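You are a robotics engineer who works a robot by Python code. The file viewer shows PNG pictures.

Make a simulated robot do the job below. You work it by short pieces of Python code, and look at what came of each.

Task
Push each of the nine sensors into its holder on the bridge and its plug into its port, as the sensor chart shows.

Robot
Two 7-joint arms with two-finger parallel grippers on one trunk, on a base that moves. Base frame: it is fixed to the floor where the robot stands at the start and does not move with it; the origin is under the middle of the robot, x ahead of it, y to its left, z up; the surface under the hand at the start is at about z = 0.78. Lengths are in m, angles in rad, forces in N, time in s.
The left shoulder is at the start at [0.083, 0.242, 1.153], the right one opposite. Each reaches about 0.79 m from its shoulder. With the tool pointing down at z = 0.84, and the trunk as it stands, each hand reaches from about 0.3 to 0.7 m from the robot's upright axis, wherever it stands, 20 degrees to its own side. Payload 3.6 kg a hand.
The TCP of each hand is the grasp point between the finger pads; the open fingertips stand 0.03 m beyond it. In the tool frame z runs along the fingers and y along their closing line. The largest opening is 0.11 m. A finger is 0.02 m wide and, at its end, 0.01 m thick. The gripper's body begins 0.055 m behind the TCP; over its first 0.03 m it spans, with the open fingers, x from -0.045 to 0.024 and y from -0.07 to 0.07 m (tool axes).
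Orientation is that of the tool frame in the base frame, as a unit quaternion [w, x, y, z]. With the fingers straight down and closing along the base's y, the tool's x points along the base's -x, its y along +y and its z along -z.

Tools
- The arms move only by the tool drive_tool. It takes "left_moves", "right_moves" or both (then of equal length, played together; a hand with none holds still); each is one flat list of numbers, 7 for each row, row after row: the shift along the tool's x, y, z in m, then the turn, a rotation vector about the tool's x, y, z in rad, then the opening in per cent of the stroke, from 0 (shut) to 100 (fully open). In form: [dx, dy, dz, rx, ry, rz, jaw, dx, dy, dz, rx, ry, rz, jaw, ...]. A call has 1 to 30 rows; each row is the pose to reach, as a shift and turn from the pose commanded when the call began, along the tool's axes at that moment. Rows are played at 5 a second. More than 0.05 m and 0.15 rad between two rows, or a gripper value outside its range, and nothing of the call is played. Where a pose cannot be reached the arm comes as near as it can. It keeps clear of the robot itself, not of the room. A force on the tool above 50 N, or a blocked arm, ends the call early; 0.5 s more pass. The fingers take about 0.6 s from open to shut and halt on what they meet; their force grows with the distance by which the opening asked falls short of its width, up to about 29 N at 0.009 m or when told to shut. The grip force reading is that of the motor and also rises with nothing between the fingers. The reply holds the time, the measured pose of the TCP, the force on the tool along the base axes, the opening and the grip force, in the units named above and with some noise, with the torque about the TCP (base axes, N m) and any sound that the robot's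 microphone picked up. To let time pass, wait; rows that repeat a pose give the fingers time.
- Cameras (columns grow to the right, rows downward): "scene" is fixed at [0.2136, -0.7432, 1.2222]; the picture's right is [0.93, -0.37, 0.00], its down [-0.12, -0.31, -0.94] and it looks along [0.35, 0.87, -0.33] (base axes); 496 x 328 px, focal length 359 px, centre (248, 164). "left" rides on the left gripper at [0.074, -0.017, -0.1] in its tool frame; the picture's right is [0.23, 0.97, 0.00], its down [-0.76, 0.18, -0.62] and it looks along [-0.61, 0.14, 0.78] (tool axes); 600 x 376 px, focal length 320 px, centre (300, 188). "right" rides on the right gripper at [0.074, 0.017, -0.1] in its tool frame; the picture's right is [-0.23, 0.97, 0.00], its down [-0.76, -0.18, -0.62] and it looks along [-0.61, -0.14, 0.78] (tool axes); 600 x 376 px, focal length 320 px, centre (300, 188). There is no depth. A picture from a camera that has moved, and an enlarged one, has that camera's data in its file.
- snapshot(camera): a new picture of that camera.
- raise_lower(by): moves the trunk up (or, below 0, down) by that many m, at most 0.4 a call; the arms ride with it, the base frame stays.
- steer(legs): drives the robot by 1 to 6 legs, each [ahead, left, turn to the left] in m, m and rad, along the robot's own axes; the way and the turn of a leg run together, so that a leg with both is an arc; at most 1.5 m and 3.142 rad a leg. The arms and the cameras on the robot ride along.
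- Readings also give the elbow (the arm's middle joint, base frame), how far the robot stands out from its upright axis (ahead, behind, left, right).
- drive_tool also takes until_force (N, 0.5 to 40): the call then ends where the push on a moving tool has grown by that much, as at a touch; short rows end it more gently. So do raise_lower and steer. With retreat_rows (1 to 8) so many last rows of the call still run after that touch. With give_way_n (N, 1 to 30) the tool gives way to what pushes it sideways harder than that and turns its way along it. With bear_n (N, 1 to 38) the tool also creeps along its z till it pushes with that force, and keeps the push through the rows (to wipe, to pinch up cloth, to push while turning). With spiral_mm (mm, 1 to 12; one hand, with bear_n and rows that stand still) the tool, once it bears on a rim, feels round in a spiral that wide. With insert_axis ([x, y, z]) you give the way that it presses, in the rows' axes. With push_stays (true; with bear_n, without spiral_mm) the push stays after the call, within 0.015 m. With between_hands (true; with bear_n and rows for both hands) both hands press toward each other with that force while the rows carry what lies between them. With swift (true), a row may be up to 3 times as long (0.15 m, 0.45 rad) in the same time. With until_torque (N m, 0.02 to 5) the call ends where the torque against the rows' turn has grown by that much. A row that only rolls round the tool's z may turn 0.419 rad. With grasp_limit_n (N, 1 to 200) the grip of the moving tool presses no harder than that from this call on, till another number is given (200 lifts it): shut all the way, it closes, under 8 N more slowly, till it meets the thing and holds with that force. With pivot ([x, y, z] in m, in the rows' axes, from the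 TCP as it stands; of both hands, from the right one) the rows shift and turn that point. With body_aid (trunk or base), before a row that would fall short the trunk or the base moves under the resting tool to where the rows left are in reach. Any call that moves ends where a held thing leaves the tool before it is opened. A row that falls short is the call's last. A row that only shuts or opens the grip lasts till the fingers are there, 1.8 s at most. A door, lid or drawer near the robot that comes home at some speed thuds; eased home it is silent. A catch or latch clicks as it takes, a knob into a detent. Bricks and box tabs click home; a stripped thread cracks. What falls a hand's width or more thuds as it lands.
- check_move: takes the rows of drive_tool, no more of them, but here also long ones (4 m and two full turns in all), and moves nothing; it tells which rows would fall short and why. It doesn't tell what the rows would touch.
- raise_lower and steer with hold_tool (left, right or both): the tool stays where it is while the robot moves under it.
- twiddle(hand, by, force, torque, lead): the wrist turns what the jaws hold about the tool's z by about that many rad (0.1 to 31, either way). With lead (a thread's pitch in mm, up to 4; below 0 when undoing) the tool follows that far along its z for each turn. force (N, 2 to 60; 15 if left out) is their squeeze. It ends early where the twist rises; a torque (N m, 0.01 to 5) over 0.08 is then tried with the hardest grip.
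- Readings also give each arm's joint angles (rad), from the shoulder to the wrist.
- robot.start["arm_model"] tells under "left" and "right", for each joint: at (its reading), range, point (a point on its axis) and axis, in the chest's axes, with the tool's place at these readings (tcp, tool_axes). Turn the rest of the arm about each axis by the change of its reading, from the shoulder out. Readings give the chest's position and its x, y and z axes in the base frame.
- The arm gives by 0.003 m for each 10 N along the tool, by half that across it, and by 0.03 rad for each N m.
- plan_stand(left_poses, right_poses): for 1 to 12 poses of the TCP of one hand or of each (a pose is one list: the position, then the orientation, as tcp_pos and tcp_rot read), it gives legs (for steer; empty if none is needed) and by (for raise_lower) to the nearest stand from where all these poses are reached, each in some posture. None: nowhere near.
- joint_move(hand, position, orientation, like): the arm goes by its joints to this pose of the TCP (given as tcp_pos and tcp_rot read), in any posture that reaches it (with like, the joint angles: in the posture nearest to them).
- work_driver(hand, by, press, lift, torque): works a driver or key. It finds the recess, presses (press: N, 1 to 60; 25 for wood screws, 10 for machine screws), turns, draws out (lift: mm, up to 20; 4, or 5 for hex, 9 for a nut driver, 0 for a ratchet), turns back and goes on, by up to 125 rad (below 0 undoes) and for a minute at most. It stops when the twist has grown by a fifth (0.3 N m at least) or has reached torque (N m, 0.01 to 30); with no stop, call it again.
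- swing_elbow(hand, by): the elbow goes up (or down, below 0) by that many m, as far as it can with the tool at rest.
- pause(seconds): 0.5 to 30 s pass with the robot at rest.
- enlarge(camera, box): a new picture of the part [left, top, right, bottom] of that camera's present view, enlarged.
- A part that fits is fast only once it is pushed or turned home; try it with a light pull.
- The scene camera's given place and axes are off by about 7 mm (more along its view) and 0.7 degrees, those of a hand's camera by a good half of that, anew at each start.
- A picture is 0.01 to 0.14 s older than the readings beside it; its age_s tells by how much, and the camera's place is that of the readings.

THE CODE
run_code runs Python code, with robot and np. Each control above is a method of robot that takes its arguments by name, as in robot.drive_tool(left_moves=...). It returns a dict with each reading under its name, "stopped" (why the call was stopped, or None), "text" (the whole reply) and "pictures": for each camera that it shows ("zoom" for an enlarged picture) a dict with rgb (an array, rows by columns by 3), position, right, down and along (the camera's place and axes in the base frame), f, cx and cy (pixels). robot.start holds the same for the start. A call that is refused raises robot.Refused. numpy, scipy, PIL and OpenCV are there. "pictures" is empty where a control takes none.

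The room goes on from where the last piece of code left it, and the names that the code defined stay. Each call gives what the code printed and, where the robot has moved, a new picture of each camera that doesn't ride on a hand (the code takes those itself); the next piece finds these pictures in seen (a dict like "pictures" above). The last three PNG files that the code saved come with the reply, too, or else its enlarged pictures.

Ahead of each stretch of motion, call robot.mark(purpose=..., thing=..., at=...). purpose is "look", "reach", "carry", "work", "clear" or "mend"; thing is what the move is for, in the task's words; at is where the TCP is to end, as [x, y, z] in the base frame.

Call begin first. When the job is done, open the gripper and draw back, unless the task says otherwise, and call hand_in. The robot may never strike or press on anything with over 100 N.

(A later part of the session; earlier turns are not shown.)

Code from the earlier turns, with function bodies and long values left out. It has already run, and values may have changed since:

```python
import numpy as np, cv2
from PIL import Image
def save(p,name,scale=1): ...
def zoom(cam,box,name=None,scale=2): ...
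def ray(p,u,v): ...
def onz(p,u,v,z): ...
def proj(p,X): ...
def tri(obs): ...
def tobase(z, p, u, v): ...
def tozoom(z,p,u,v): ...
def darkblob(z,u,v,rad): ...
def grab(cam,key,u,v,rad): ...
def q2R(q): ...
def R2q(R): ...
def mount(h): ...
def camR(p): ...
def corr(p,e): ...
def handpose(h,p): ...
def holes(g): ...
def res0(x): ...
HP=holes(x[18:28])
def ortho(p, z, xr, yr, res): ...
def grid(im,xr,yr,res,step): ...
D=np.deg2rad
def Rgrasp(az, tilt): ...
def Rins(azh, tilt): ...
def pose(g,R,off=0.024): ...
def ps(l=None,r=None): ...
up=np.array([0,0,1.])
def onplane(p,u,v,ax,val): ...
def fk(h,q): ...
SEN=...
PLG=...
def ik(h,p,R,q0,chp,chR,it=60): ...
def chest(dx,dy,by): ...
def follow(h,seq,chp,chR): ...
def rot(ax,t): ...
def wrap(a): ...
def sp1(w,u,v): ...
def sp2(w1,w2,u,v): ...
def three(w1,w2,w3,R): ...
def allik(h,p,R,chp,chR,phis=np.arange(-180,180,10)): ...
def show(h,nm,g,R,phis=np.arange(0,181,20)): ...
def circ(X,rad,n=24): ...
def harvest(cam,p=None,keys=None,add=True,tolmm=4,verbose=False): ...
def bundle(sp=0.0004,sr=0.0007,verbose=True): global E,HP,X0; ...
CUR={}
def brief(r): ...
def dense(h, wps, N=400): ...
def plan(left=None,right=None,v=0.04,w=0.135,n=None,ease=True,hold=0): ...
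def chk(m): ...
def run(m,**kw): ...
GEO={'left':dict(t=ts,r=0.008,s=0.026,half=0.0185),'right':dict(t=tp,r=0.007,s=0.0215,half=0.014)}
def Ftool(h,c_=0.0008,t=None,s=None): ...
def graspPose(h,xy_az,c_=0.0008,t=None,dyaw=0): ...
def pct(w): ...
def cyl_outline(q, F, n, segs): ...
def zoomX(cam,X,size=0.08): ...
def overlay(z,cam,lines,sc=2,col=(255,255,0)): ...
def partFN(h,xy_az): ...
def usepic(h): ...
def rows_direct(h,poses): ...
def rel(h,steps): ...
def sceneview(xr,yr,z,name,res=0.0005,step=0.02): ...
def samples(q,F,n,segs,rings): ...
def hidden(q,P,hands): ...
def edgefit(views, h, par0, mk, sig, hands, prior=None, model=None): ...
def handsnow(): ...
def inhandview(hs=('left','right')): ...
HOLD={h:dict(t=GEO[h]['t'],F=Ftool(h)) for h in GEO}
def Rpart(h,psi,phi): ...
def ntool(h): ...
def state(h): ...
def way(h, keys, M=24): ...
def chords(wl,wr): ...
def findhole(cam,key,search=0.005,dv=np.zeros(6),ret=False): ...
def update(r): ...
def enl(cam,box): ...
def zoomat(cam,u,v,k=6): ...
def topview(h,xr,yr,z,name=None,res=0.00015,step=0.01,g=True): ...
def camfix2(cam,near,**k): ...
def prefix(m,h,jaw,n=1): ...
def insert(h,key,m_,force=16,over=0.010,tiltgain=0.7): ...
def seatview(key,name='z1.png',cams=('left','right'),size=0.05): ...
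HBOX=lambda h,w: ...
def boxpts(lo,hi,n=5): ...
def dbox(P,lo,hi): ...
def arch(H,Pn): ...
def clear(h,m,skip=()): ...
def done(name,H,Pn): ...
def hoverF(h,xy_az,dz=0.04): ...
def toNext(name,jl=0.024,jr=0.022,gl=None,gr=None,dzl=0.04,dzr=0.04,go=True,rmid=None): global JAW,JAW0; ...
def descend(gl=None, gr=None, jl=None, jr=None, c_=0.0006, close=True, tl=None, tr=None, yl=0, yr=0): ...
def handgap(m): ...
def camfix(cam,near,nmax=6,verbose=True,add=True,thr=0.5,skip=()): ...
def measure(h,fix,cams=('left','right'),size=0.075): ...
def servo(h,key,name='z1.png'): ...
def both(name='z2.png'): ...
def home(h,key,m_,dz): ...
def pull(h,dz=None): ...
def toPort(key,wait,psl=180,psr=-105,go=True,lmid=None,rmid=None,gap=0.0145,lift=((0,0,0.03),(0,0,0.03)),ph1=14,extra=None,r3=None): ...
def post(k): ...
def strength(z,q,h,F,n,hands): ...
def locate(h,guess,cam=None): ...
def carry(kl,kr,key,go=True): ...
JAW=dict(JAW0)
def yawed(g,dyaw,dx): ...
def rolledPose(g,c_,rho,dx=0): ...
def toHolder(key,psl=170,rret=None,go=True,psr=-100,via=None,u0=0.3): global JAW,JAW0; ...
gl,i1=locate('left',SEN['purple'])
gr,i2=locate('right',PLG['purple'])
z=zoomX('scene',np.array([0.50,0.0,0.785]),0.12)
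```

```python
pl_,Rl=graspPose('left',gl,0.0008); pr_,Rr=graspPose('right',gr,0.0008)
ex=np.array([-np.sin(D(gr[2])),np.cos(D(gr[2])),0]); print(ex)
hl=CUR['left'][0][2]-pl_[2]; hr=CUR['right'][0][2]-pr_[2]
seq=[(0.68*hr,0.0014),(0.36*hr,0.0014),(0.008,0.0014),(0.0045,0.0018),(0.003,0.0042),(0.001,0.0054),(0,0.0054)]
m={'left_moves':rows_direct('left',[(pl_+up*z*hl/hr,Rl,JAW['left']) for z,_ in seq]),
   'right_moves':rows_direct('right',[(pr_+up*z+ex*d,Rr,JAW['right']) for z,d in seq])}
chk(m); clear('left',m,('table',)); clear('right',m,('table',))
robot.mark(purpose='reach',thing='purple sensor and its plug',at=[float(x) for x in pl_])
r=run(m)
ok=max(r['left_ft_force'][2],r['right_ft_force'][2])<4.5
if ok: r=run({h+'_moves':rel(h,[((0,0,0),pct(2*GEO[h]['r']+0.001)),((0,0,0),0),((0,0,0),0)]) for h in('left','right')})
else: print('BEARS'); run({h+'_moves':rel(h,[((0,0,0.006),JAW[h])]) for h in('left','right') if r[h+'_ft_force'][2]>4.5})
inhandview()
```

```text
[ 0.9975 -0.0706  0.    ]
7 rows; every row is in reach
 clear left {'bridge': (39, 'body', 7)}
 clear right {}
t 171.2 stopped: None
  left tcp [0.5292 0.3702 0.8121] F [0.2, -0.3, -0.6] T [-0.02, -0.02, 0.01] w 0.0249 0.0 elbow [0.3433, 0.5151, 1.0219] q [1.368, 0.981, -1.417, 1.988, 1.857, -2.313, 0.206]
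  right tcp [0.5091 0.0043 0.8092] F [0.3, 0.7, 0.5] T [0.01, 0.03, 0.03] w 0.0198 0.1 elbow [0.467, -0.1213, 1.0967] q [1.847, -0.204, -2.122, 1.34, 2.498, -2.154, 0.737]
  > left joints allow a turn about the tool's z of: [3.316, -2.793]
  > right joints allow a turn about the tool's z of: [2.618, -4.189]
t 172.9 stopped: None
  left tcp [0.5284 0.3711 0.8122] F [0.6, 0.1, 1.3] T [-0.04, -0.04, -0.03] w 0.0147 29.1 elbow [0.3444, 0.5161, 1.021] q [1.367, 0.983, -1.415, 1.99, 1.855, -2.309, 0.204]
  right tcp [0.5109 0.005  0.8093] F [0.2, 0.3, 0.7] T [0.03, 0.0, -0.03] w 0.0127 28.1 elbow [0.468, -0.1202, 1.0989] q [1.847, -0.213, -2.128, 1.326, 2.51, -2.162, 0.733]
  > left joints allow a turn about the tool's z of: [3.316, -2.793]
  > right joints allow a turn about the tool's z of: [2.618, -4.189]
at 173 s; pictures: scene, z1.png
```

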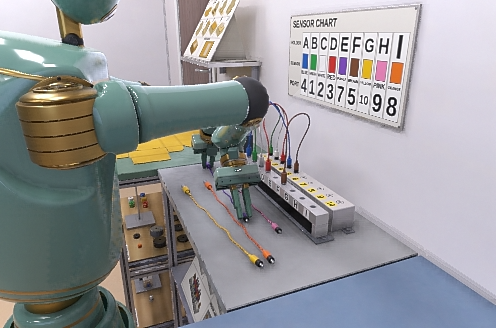

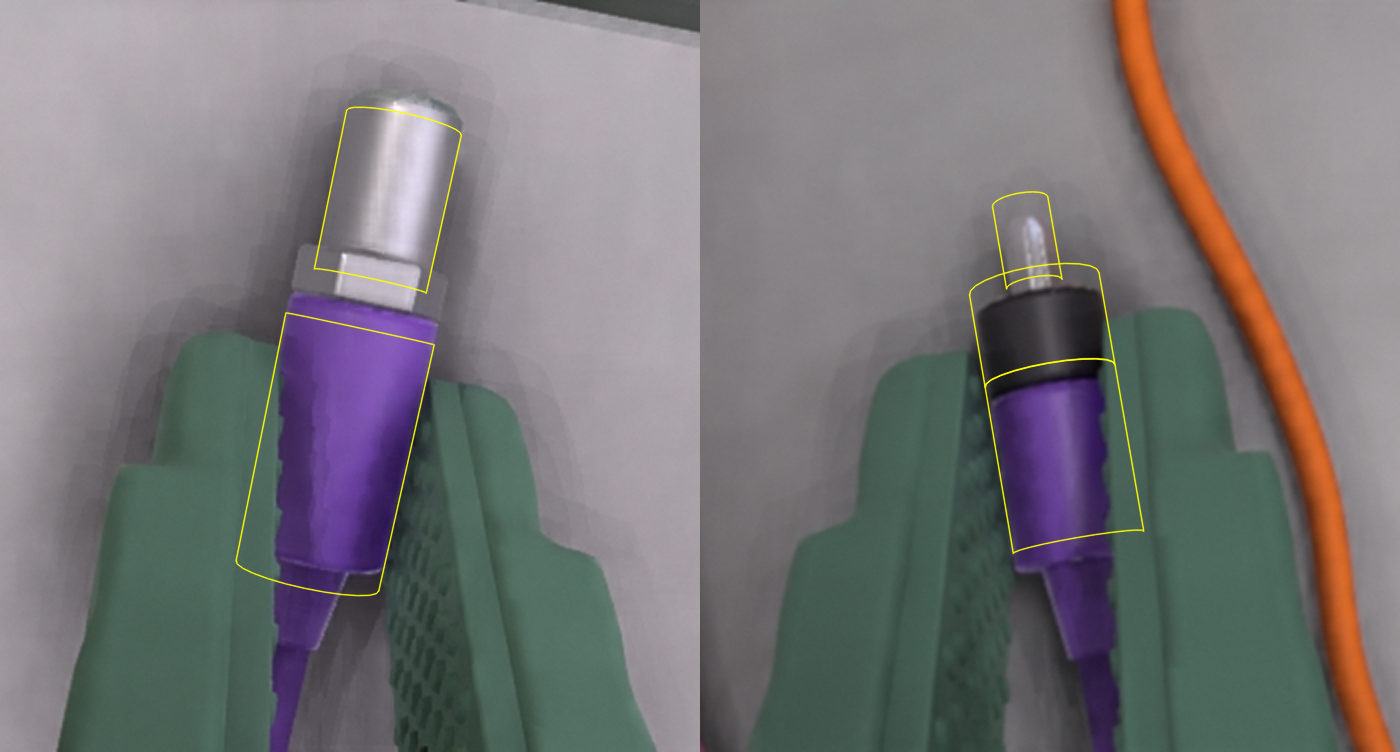

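```python
fix={'left':np.zeros(6),'right':np.zeros(6)}
HOLD['left']['F']=Ftool('left')+ntool('left')*0.002; HOLD['right']['F']=Ftool('right')-ntool('right')*0.002
a=measure('left',fix,cams=('left',)); b=measure('right',fix,cams=('right',))
Image.fromarray(np.hstack([a['im'],b['im']])).save('z1.png')
print(state('left'),state('right'))
# brown loop from the scene camera
z=zoomX('scene',np.array([0.68,0.08,0.94]),0.3); save(z,'z2.png',2)
```

```text
measure left ['left'] dF(tool) mm [ 0.67 -0.18 -1.17] tilt deg [-0.31  0.03] (55, 57)
measure right ['right'] dF(tool) mm [-0.72  0.11  0.85] tilt deg [0.56 0.7 ] (40, 44)
(array([0.5301, 0.4028, 0.7881]), np.float64(86.97196563802446), np.float64(0.06959456002638702)) (array([ 0.5086, -0.0263,  0.7865]), np.float64(-94.13584369851208), np.float64(-0.2596989142786401))
at 173 s; pictures: z1.png, z2.png
```

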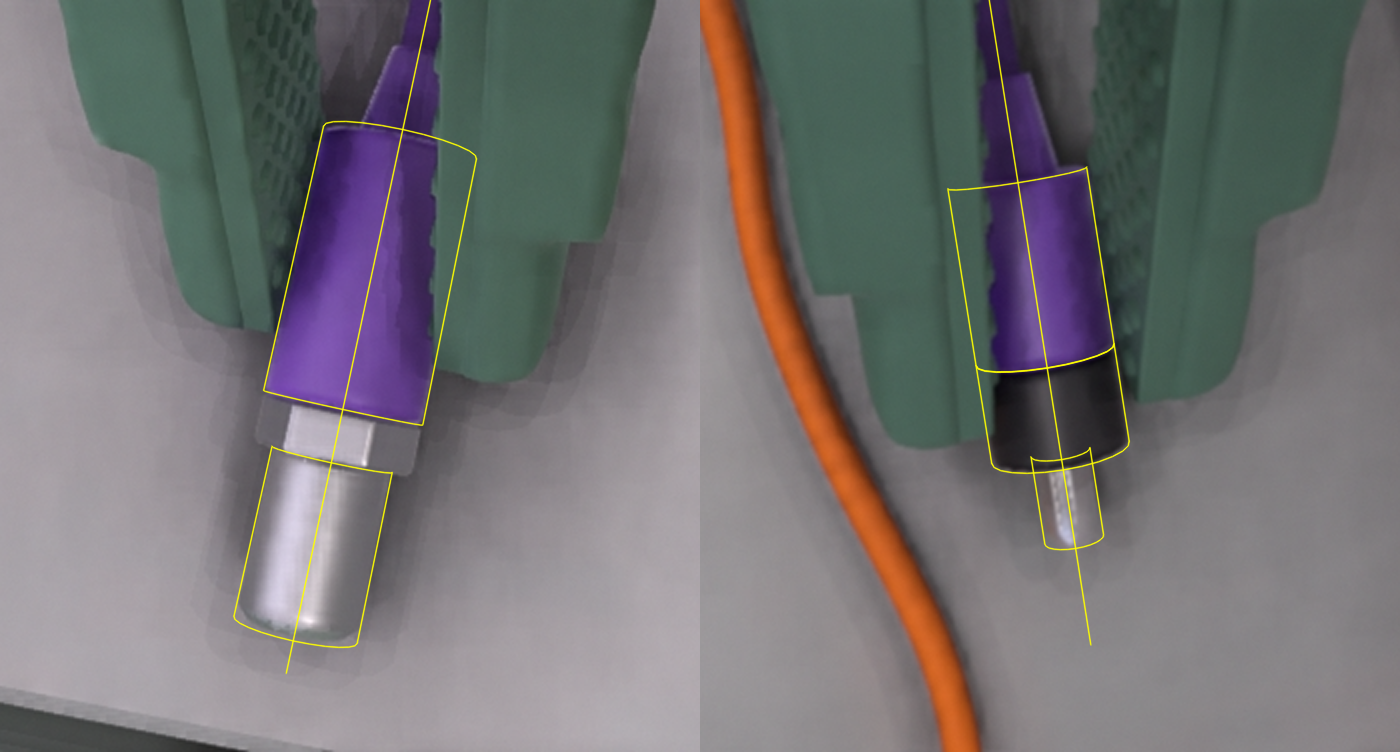

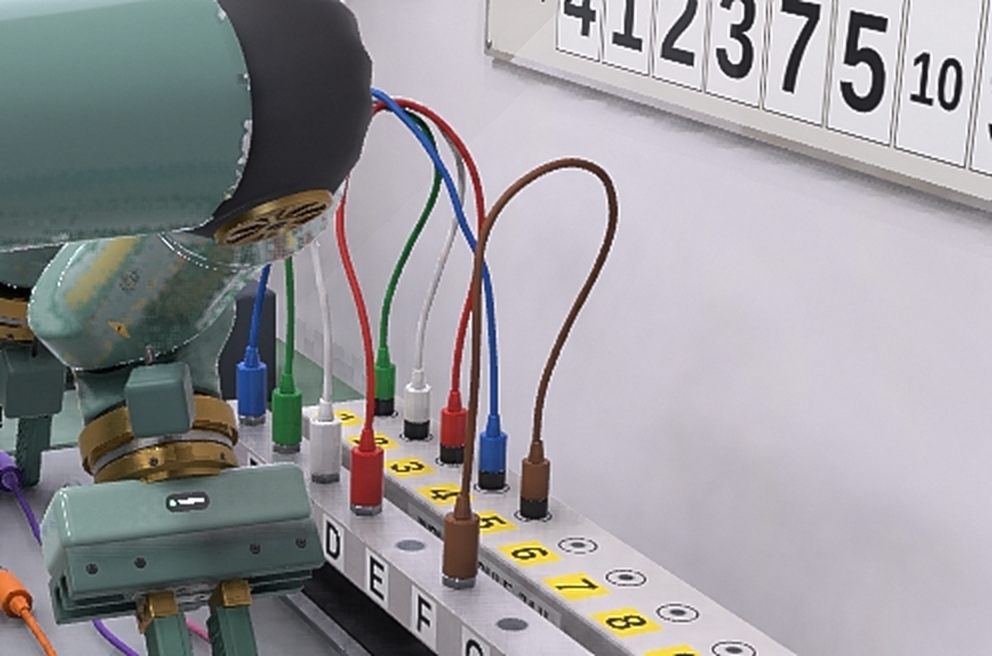

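```python
HOLD['left']['F']=HOLD['left']['F']+np.array([0.0003,0,-0.0005]); HOLD['right']['F']=HOLD['right']['F']+np.array([-0.0004,0,0.0004])
Fl,pl_,_=state('left'); Fr,pr_,_=state('right'); ax=(Fl-Fr)/np.linalg.norm(Fl-Fr); ph1=14; sh=0.35*D(ph1)**2/12+0.04*(1-np.cos(D(ph1)))+0.0005
T=HP[7]+[0,0,0.015]; A=np.array
kl=[(0.15,Fl-ax*sh+[0,0,0.03],pl_,ph1,0),(0.45,A([0.545,0.275,0.90]),pl_+28,62,0),(0.7,A([0.57,0.14,0.945]),148,90,0),(0.86,A([0.588,0.097,0.935]),155,90,0),(1,A([0.595,0.085,0.90]),156,90,0)]
kr=[(0.15,Fr+ax*sh+[0,0,0.03],pr_,ph1,0),(0.45,A([0.555,-0.045,0.905]),-97,62,0),(0.7,A([0.655,-0.055,0.945]),-103,90,0),(0.86,A([0.708,-0.012,0.91]),-104,90,0),(0.96,T+[-0.001,-0.003,0.012],-104,90,0),(1,T,-104,90,0)]
carry(kl,kr,7,go=False)
```

```text
[[0.042 0.125 0.167 0.25  0.333 0.417 0.458 0.542 0.625 0.7   0.75  0.833 0.875 0.958]
 [0.348 0.345 0.345 0.334 0.314 0.293 0.282 0.258 0.232 0.213 0.197 0.171 0.162 0.151]
 [0.35  0.348 0.345 0.336 0.318 0.295 0.283 0.257 0.233 0.223 0.223 0.223 0.223 0.223]
 [0.185 0.235 0.268 0.346 0.428 0.492 0.513 0.538 0.534 0.512 0.489 0.449 0.434 0.412]]
21 rows; every row is in reach
 clear left {'loop red': (35, 't1', 21)}
 clear right {'bridge': (28, 'cam', 21), 'module': (19, 't2', 21), 'wall': (29, 'body', 21)}
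 hand gap mm [ 37  57 106 159 206 249 275 286 291 288 272 256 240 224 207 189 163 142 120 104 101]
 left wrist-shoulder min 0.24534627450268873
at 173 s; pictures: scene
```

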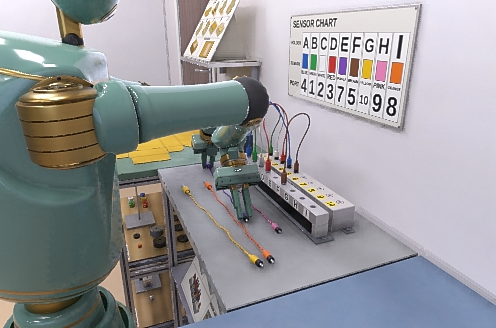

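```python
kl=[(0.15,Fl-ax*sh+[0,0,0.03],pl_,ph1,0),(0.45,A([0.548,0.275,0.895]),pl_+24,62,0),(0.7,A([0.583,0.14,0.94]),138,90,0),(0.86,A([0.596,0.094,0.93]),149,90,0),(1,A([0.597,0.085,0.90]),155,90,0)]
carry(kl,kr,7,go=False)
```

```text
[[0.042 0.125 0.167 0.25  0.333 0.417 0.458 0.542 0.625 0.7   0.75  0.833 0.875 0.958]
 [0.348 0.345 0.345 0.334 0.314 0.292 0.282 0.257 0.229 0.208 0.19  0.161 0.154 0.148]
 [0.35  0.348 0.345 0.336 0.318 0.295 0.283 0.257 0.233 0.223 0.223 0.223 0.223 0.223]
 [0.185 0.235 0.268 0.346 0.429 0.494 0.515 0.545 0.546 0.524 0.499 0.452 0.437 0.413]]
20 rows; every row is in reach
 clear left {'loop red': (30, 't1', 17)}
 clear right {'bridge': (28, 'cam', 20), 'module': (19, 't2', 20), 'wall': (29, 'body', 20)}
 hand gap mm [ 37  58 106 160 209 253 279 287 292 283 266 248 229 210 188 160 135 119 103 100]
 left wrist-shoulder min 0.27608189742183287
at 173 s; pictures: scene
```

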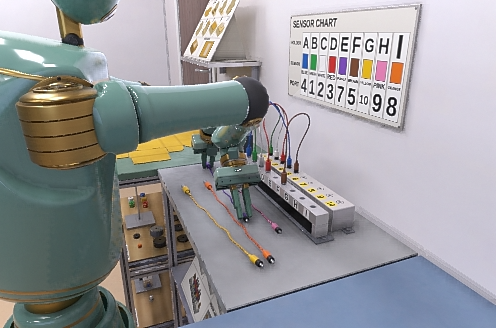

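```python
r=carry(kl,kr,7)
mr=servo('right',7); both()
z=zoomX('scene',np.array([0.66,0.05,0.96]),0.34); save(z,'z3.png',2)
```

```text
[[0.042 0.125 0.167 0.25  0.333 0.417 0.458 0.542 0.625 0.7   0.75  0.833 0.875 0.958]
 [0.348 0.345 0.345 0.334 0.314 0.292 0.282 0.257 0.229 0.208 0.19  0.161 0.154 0.148]
 [0.35  0.348 0.345 0.336 0.318 0.295 0.283 0.257 0.233 0.223 0.223 0.223 0.223 0.223]
 [0.185 0.235 0.268 0.346 0.429 0.494 0.515 0.545 0.546 0.524 0.499 0.452 0.437 0.413]]
20 rows; every row is in reach
 clear left {'loop red': (30, 't1', 17)}
 clear right {'bridge': (28, 'cam', 20), 'module': (19, 't2', 20), 'wall': (29, 'body', 20)}
 hand gap mm [ 37  58 106 160 209 253 279 287 292 283 266 248 229 210 188 160 135 119 103 100]
 left wrist-shoulder min 0.27608189742183287
t 177.4 stopped: None
  left tcp [0.5753 0.0942 0.9289] F [0.0, -1.0, -0.4] T [-0.01, 0.01, 0.0] w 0.0147 29.0 elbow [0.3545, 0.4281, 0.9] q [0.929, 0.586, -1.0, 2.347, 0.581, -1.546, 1.339]
  right tcp [ 0.7071 -0.0123  0.8853] F [0.8, 0.8, 0.5] T [0.0, 0.03, 0.0] w 0.0127 29.2 elbow [0.4361, -0.3267, 0.9914] q [1.382, 0.463, -1.134, 1.3, 1.997, -1.141, -0.426]
  > left joints allow a turn about the tool's z of: [5.76, -2.269]
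  > right joints allow a turn about the tool's z of: [4.014, -2.618]
camfix left shift mm [ 0.11  0.29 -0.21] rot [-0.1  0.5 -0.3] {7: 0.65, 6: 0.71, 9: 0.6, 10: 0.47} res px 0.07
camfix right shift mm [-0.21  0.93  1.19] rot [ 0.4  0.7 -0.2] {7: 0.71, 6: 0.63, 8: 0.72} res px 0.09
measure right ['left', 'right'] dF(tool) mm [ 0.11  0.25 -0.39] tilt deg [ 0.66 -0.05] (101, 133)
tip - hole mm [-0.54  0.72  8.67] lean deg [0.3  0.78]
at 177 s; pictures: scene, z1.png, z2.png, z3.png
```

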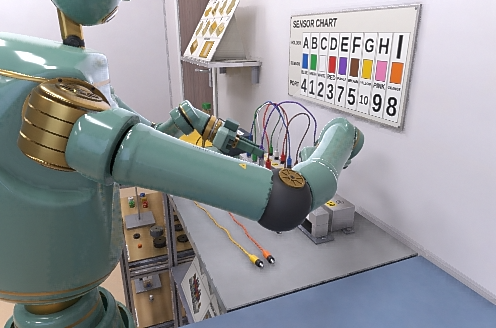

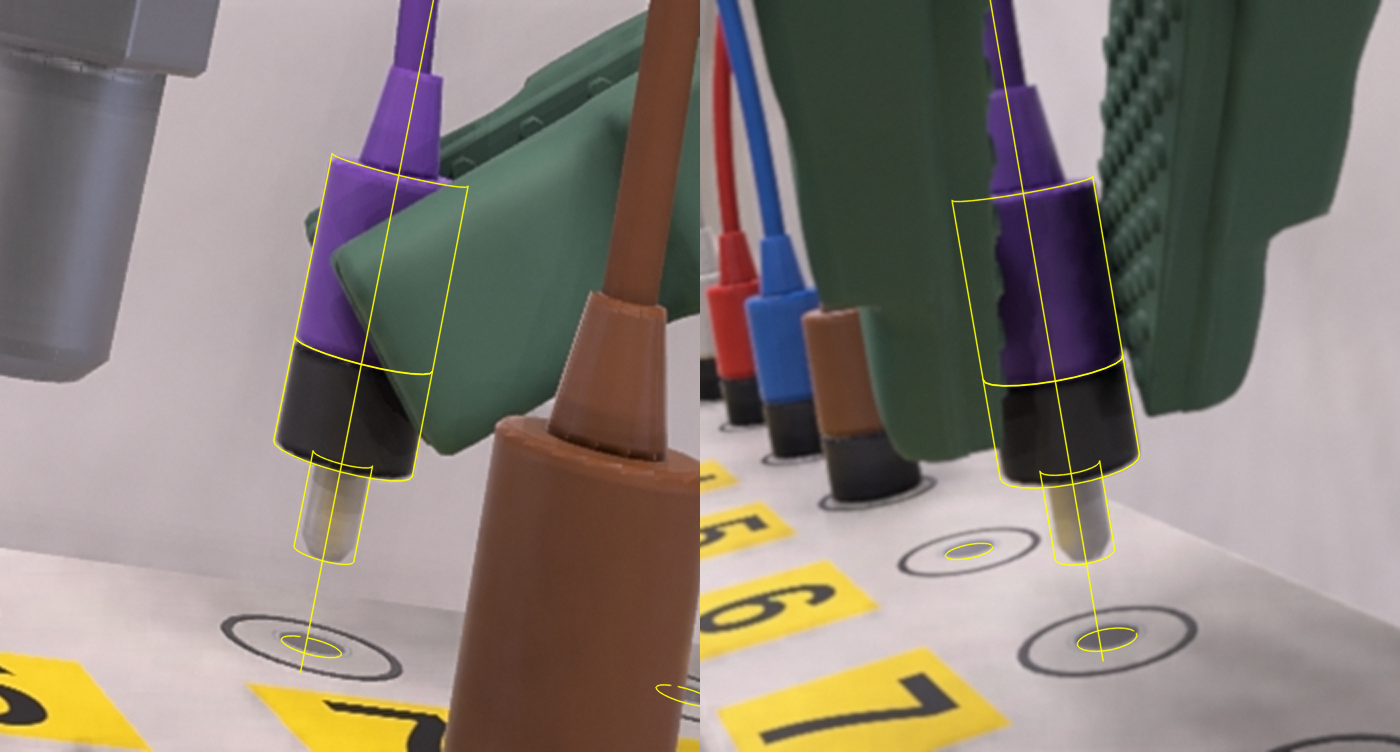

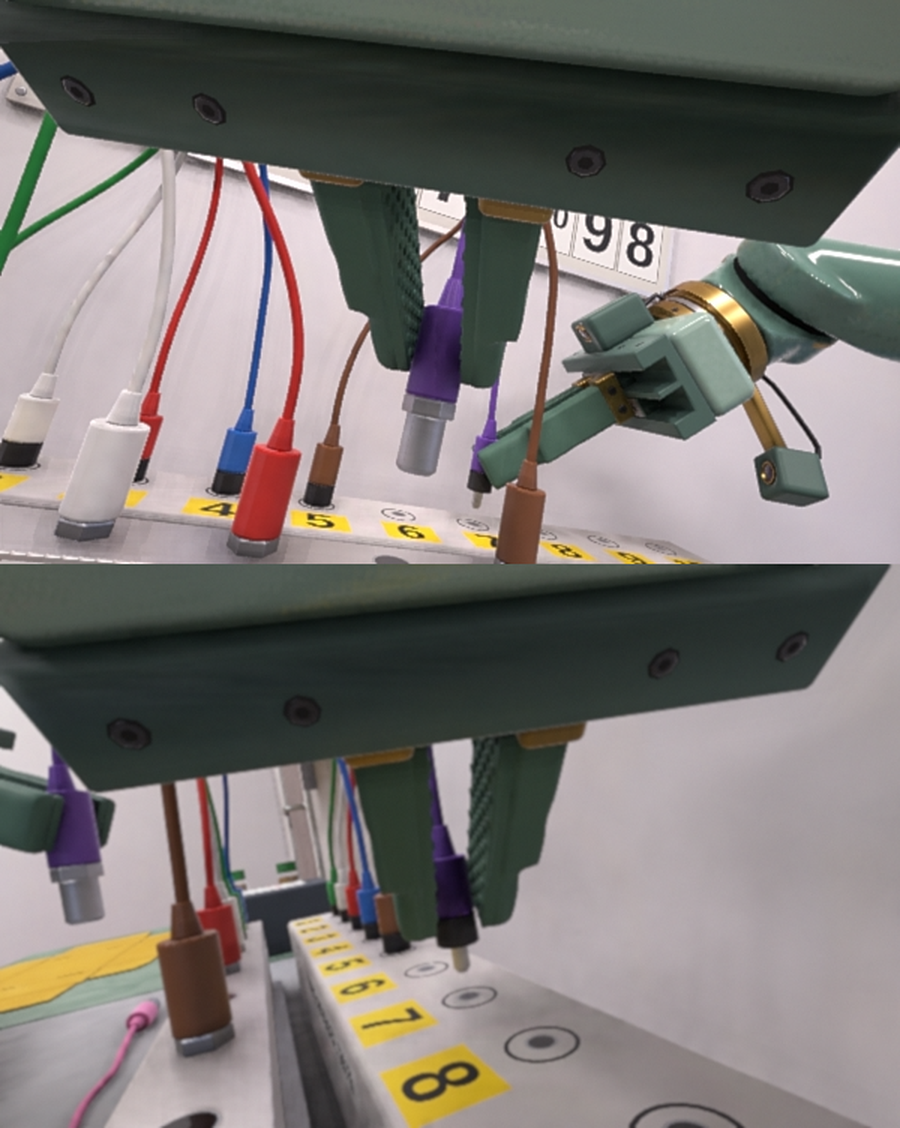

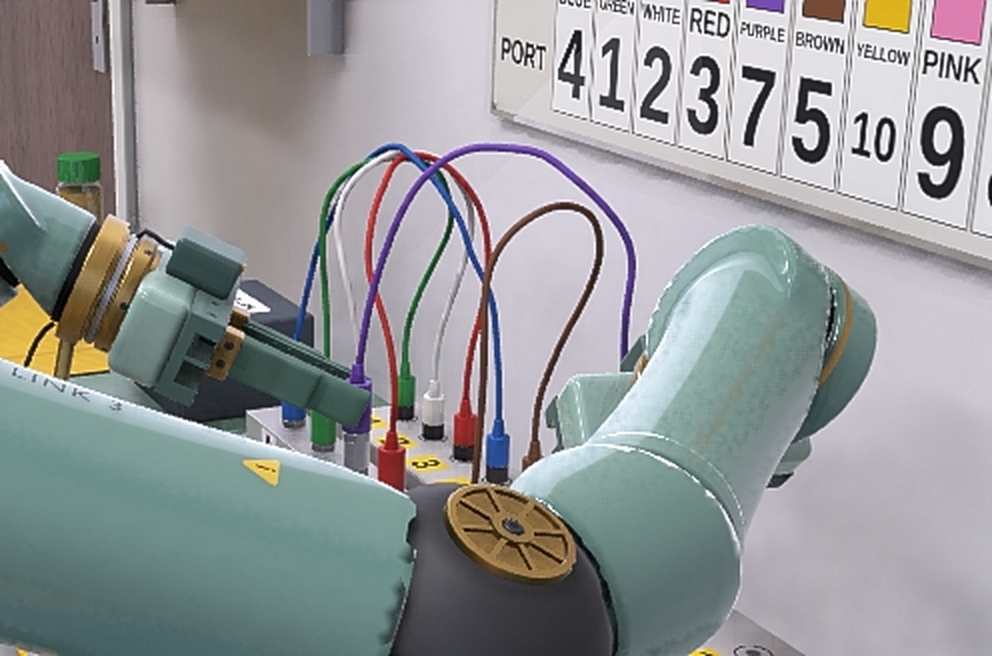

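```python
r=home('right',7,mr,None)
```

```text
t 180.1 stopped: stopped in row 11 (right hand): the force on the tool changed by as much as was asked; the commanded pose now lies on the row's line, as far along as the tool got
  left tcp [0.5743 0.095  0.9298] F [-0.4, -1.3, 0.1] T [0.0, 0.02, -0.01] w 0.0147 29.0 elbow [0.3525, 0.4238, 0.8963] q [0.929, 0.588, -0.998, 2.349, 0.585, -1.546, 1.337]
  right tcp [ 0.7072 -0.0119  0.8685] F [0.4, 2.6, 2.2] T [0.08, -0.05, 0.0] w 0.0127 29.7 elbow [0.4339, -0.3251, 0.977] q [1.347, 0.452, -1.126, 1.276, 1.986, -1.126, -0.471]
  > right joints allow a turn about the tool's z of: [4.014, -2.618]
  > heard: snap
  > stopped in row 11 (right hand): the force on the tool changed by as much as was asked; the commanded pose now lies on the row's line, as far along as the tool got
went 16.9 of 17.7 mm
t 181.4 stopped: stopped in row 4 (right hand): the force on the tool changed by as much as was asked; the commanded pose now lies on the row's line, as far along as the tool got
  left tcp [0.5746 0.0949 0.9296] F [0.0, 0.1, 0.7] T [0.01, 0.0, 0.0] w 0.0147 29.1 elbow [0.3525, 0.4238, 0.8963] q [0.929, 0.588, -1.0, 2.347, 0.583, -1.545, 1.337]
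  right tcp [ 0.7075 -0.0124  0.8689] F [0.5, 2.6, -0.1] T [0.08, -0.02, 0.01] w 0.0127 28.6 elbow [0.4355, -0.3221, 0.9795] q [1.351, 0.449, -1.127, 1.272, 1.986, -1.134, -0.463]
  > right joints allow a turn about the tool's z of: [4.014, -2.618]
  > stopped in row 4 (right hand): the force on the tool changed by as much as was asked; the commanded pose now lies on the row's line, as far along as the tool got
pull: rose 0.5 mm held
at 181 s; pictures: scene, z1.png, z2.png
```

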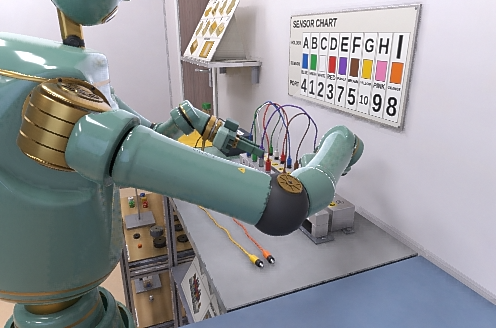

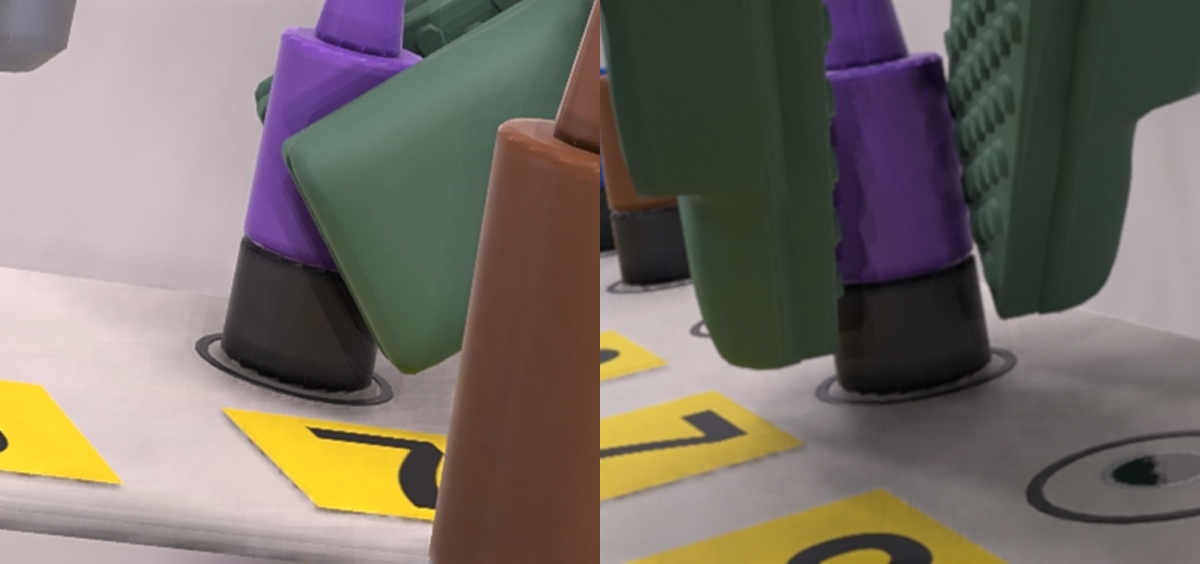

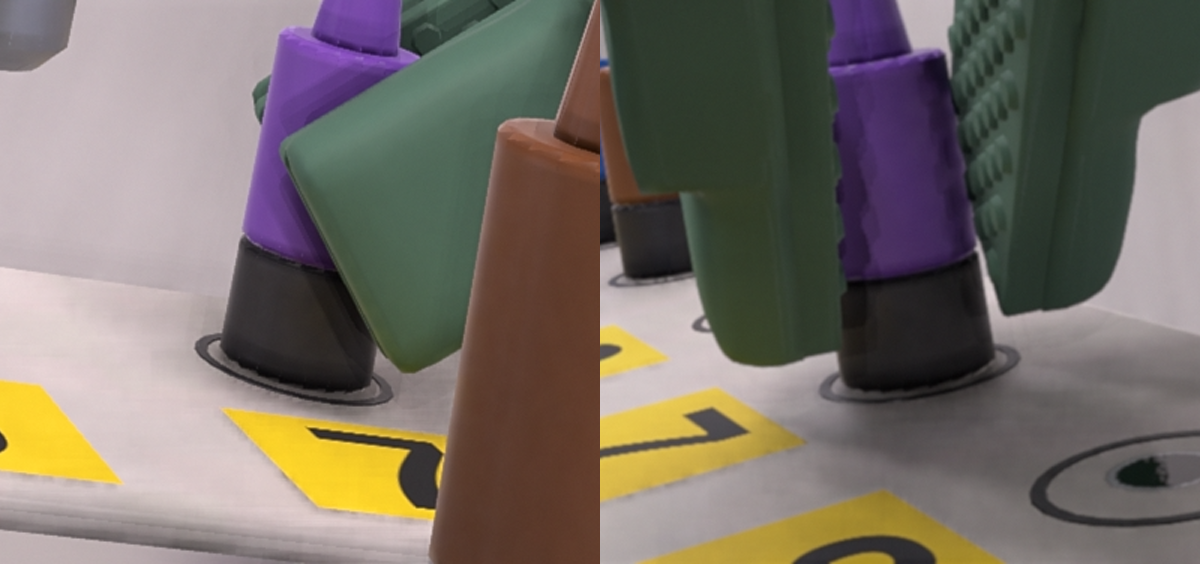

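```python
post(7)
toHolder('E',psl=160,u0=0.4,rret=[0.575,-0.06,0.915],psr=-106,go=False)
```

```text
10 rows; every row is in reach
 clear left {'bridge': (32, 't1', 10), 'loop red': (22, 'f1', 10), 'loop brown': (28, 't2', 10), 'post D': (20, 'f1', 10), 'post F': (23, 't2', 10)}
 clear right {'bridge': (14, 'cam', 1), 'module': (3, 't2', 1), 'wall': (29, 'body', 1), 'post 7': (3, 't1', 1)}
 hand gap mm [100 100 110 125 116 102 103  99  93  92]
at 181 s; pictures: scene
```

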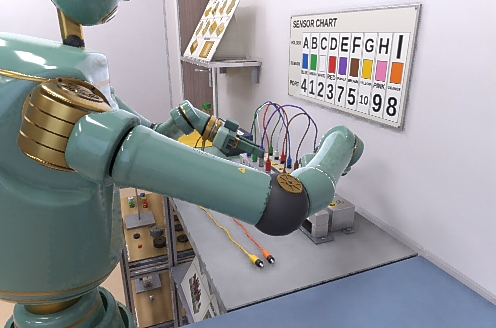

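```python
r=toHolder('E',psl=160,u0=0.4,rret=[0.575,-0.06,0.915],psr=-106)
ml=servo('left','E'); both()
```

```text
10 rows; every row is in reach
 clear left {'bridge': (32, 't1', 10), 'loop red': (22, 'f1', 10), 'loop brown': (28, 't2', 10), 'post D': (20, 'f1', 10), 'post F': (23, 't2', 10)}
 clear right {'bridge': (14, 'cam', 1), 'module': (3, 't2', 1), 'wall': (29, 'body', 1), 'post 7': (3, 't1', 1)}
 hand gap mm [100 100 110 125 116 102 103  99  93  92]
t 184.1 stopped: None
  left tcp [0.6135 0.0813 0.8951] F [-0.3, 0.4, -0.6] T [0.01, -0.02, 0.0] w 0.0146 28.8 elbow [0.3573, 0.3973, 0.884] q [0.915, 0.49, -1.033, 2.152, 0.436, -1.477, 1.349]
  right tcp [ 0.5672 -0.0836  0.9473] F [-0.4, -0.3, -0.3] T [0.01, 0.03, -0.01] w 0.02 0.0 elbow [0.354, -0.4496, 1.0169] q [1.332, 0.951, -1.08, 2.061, 1.918, -1.1, -0.033]
  > left joints allow a turn about the tool's z of: [5.76, -2.094]
  > right joints allow a turn about the tool's z of: [3.142, -3.142]
camfix left shift mm [ 0.89  0.55 -0.6 ] rot [-0.1  0.6 -0.2] {'E': 0.95, 'G': 0.98, 9: 0.43, 10: 0.4} res px 0.04
camfix right shift mm [ 0.08  0.41 -0.46] rot [-0.1  0.4 -1.3] {'E': 0.84, 6: 0.83, 'G': 0.98, 8: 0.85, 'H': 0.99, 9: 0.85} res px 0.15
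measure left ['left', 'right'] dF(tool) mm [-0.32 -0.08  0.29] tilt deg [-1.39  0.27] (102, 132)
tip - hole mm [0.49 0.27 4.87] lean deg [-1.4   0.76]
at 184 s; pictures: scene, z1.png, z2.png
```

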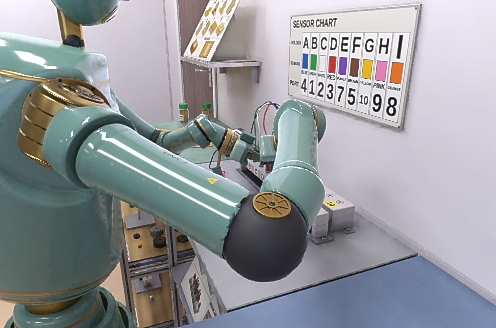

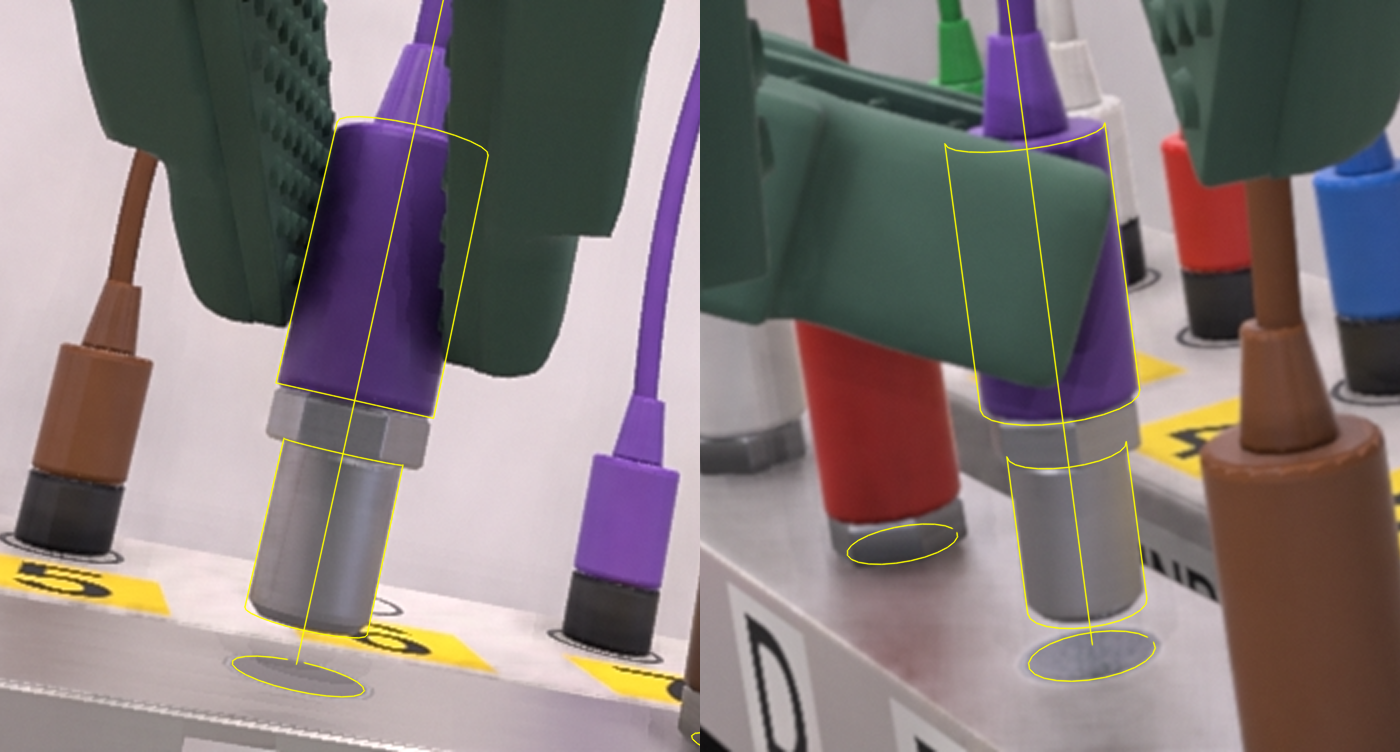

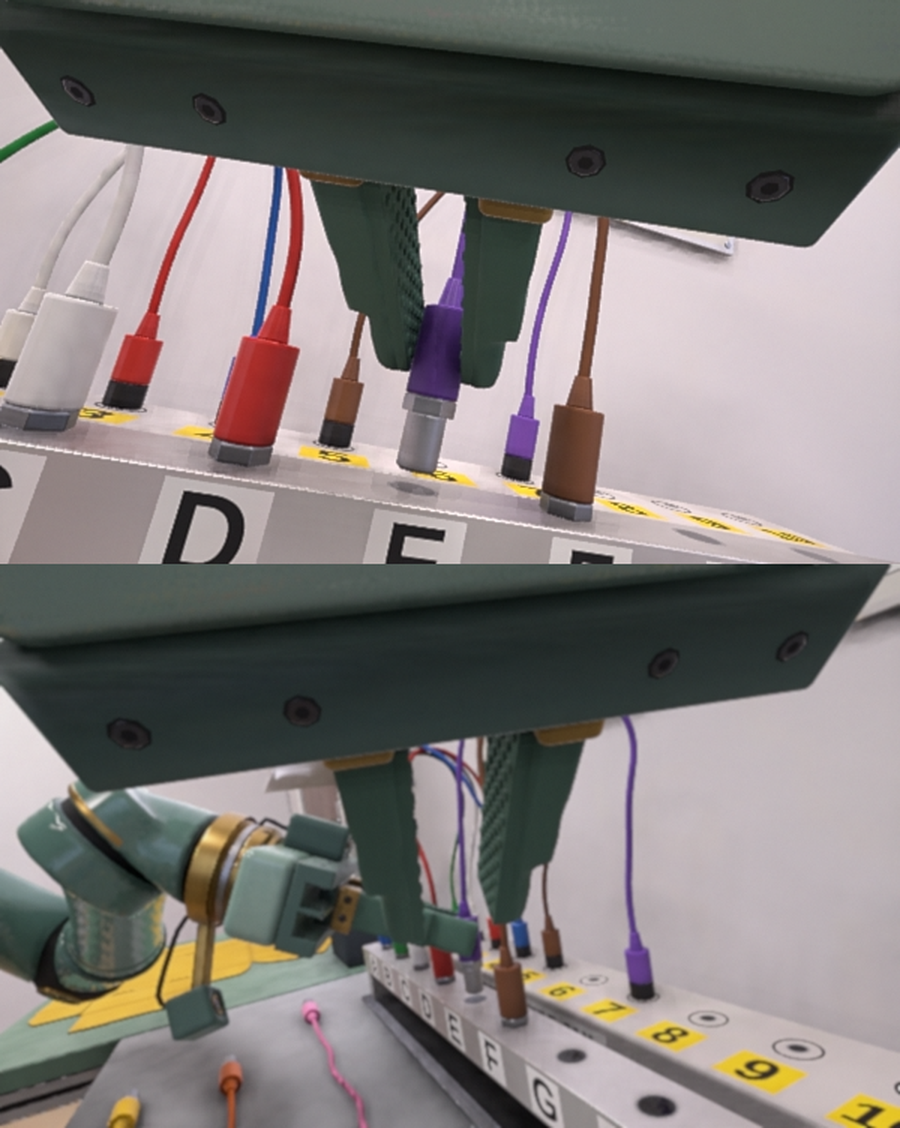

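```python
r=home('left','E',ml,None)
```

```text
t 187.4 stopped: stopped in row 14 (left hand): the force on the tool changed by as much as was asked; the commanded pose now lies on the row's line, as far along as the tool got
  left tcp [0.6117 0.0822 0.8729] F [-1.6, 0.6, 1.2] T [-0.06, -0.06, 0.01] w 0.0147 28.7 elbow [0.3441, 0.4018, 0.8746] q [0.869, 0.51, -1.075, 2.124, 0.293, -1.368, 1.367]
  right tcp [ 0.567  -0.0835  0.9475] F [-1.1, -1.3, 0.1] T [-0.02, -0.04, 0.0] w 0.02 0.0 elbow [0.3532, -0.4481, 1.0162] q [1.335, 0.949, -1.08, 2.061, 1.922, -1.101, -0.033]
  > left joints allow a turn about the tool's z of: [5.76, -2.269]
  > heard: snap
  > stopped in row 14 (left hand): the force on the tool changed by as much as was asked; the commanded pose now lies on the row's line, as far along as the tool got
went 22.2 of 20.9 mm
t 188.6 stopped: stopped in row 3 (left hand): the force on the tool changed by as much as was asked; the commanded pose now lies on the row's line, as far along as the tool got
  left tcp [0.6126 0.0816 0.8733] F [-2.9, 0.7, -1.5] T [-0.02, 0.11, -0.03] w 0.0147 28.7 elbow [0.3488, 0.4032, 0.8769] q [0.874, 0.506, -1.068, 2.124, 0.326, -1.388, 1.36]
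  right tcp [ 0.5674 -0.0836  0.9474] F [0.0, 0.6, -0.4] T [-0.01, 0.0, 0.0] w 0.02 0.0 elbow [0.3532, -0.4481, 1.0162] q [1.333, 0.951, -1.08, 2.061, 1.922, -1.101, -0.033]
  > left joints allow a turn about the tool's z of: [5.76, -2.269]
  > stopped in row 3 (left hand): the force on the tool changed by as much as was asked; the commanded pose now lies on the row's line, as far along as the tool got
pull: rose 0.4 mm held
at 189 s; pictures: scene, z1.png, z2.png
```

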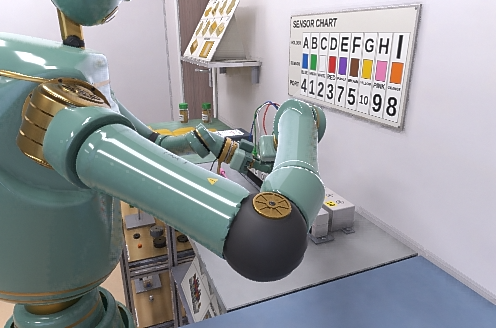

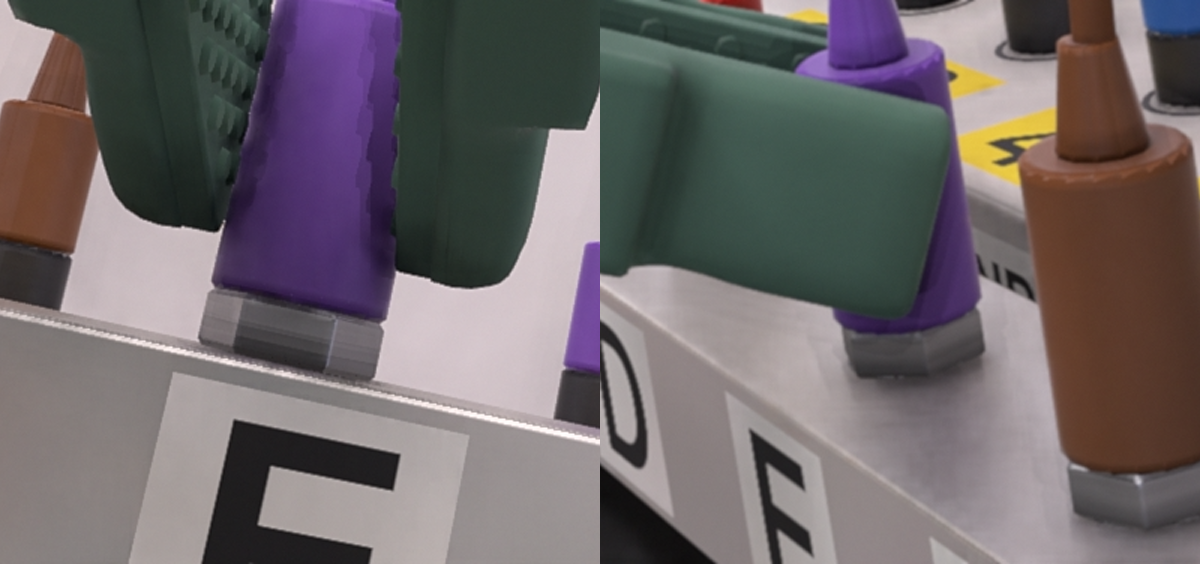

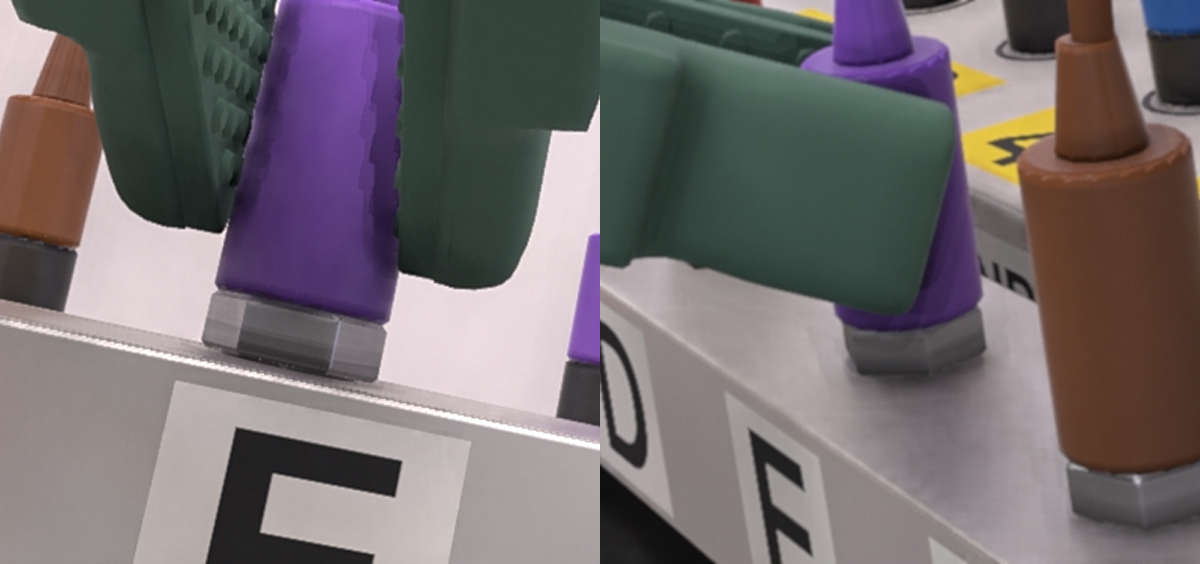

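```python
done('purple','E',7)
HOLD['left']['F']=Ftool('left'); HOLD['right']['F']=Ftool('right')
THING='orange'
toNext('orange',jl=0.024,jr=0.020,go=False)
```

```text
20 rows; every row is in reach
 clear left {'bridge': (9, 't1', 1), 'module': (32, 't1', 1), 'loop red': (15, 'f1', 1), 'loop brown': (24, 't2', 1), 'loop purple': (13, 't1', 1), 'post D': (10, 'f1', 1), 'post F': (15, 't2', 1), 'post E': (4, 't1', 1)}
 clear right {}
wrist gap 0.16749014497448753
at 189 s; pictures: scene
```

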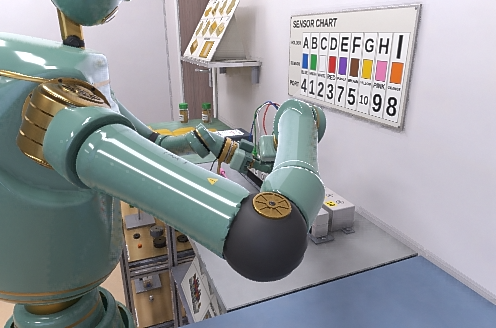

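```python
r=toNext('orange',jl=0.024,jr=0.020)
gl,i1=locate('left',SEN['orange']); gr,i2=locate('right',PLG['orange'])
Image.fromarray(np.hstack([i1,i2])).save('z1.png')
topview('right',(0.43,0.54),(-0.23,-0.13),0.787,'z2.png',0.00014,0.01)
both('z3.png')
```

```text
20 rows; every row is in reach
 clear left {'bridge': (9, 't1', 1), 'module': (32, 't1', 1), 'loop red': (15, 'f1', 1), 'loop brown': (24, 't2', 1), 'loop purple': (13, 't1', 1), 'post D': (10, 'f1', 1), 'post F': (15, 't2', 1), 'post E': (4, 't1', 1)}
 clear right {}
wrist gap 0.16749014497448753
t 193.3 stopped: None
  left tcp [0.4839 0.1996 0.8517] F [0.5, 0.9, 1.0] T [-0.02, 0.03, 0.02] w 0.0234 0.0 elbow [0.4483, 0.4051, 1.0632] q [1.703, 0.527, -1.7, 2.059, 2.325, -2.414, 0.923]
  right tcp [ 0.4917 -0.1666  0.8495] F [-1.0, 0.5, -0.3] T [-0.01, 0.06, 0.01] w 0.02 0.0 elbow [0.4663, -0.3027, 1.1225] q [1.944, 0.387, -2.058, 2.0, 2.342, -2.293, 0.841]
  > left joints allow a turn about the tool's z of: [4.189, -2.793]
  > right joints allow a turn about the tool's z of: [2.618, -4.189]
locate left [ 0.4814  0.2113 91.5482] (67, 71)
locate right [  0.4913  -0.1858 -89.6548] (47, 56)
at 193 s; pictures: scene, z1.png, z2.png, z3.png
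```

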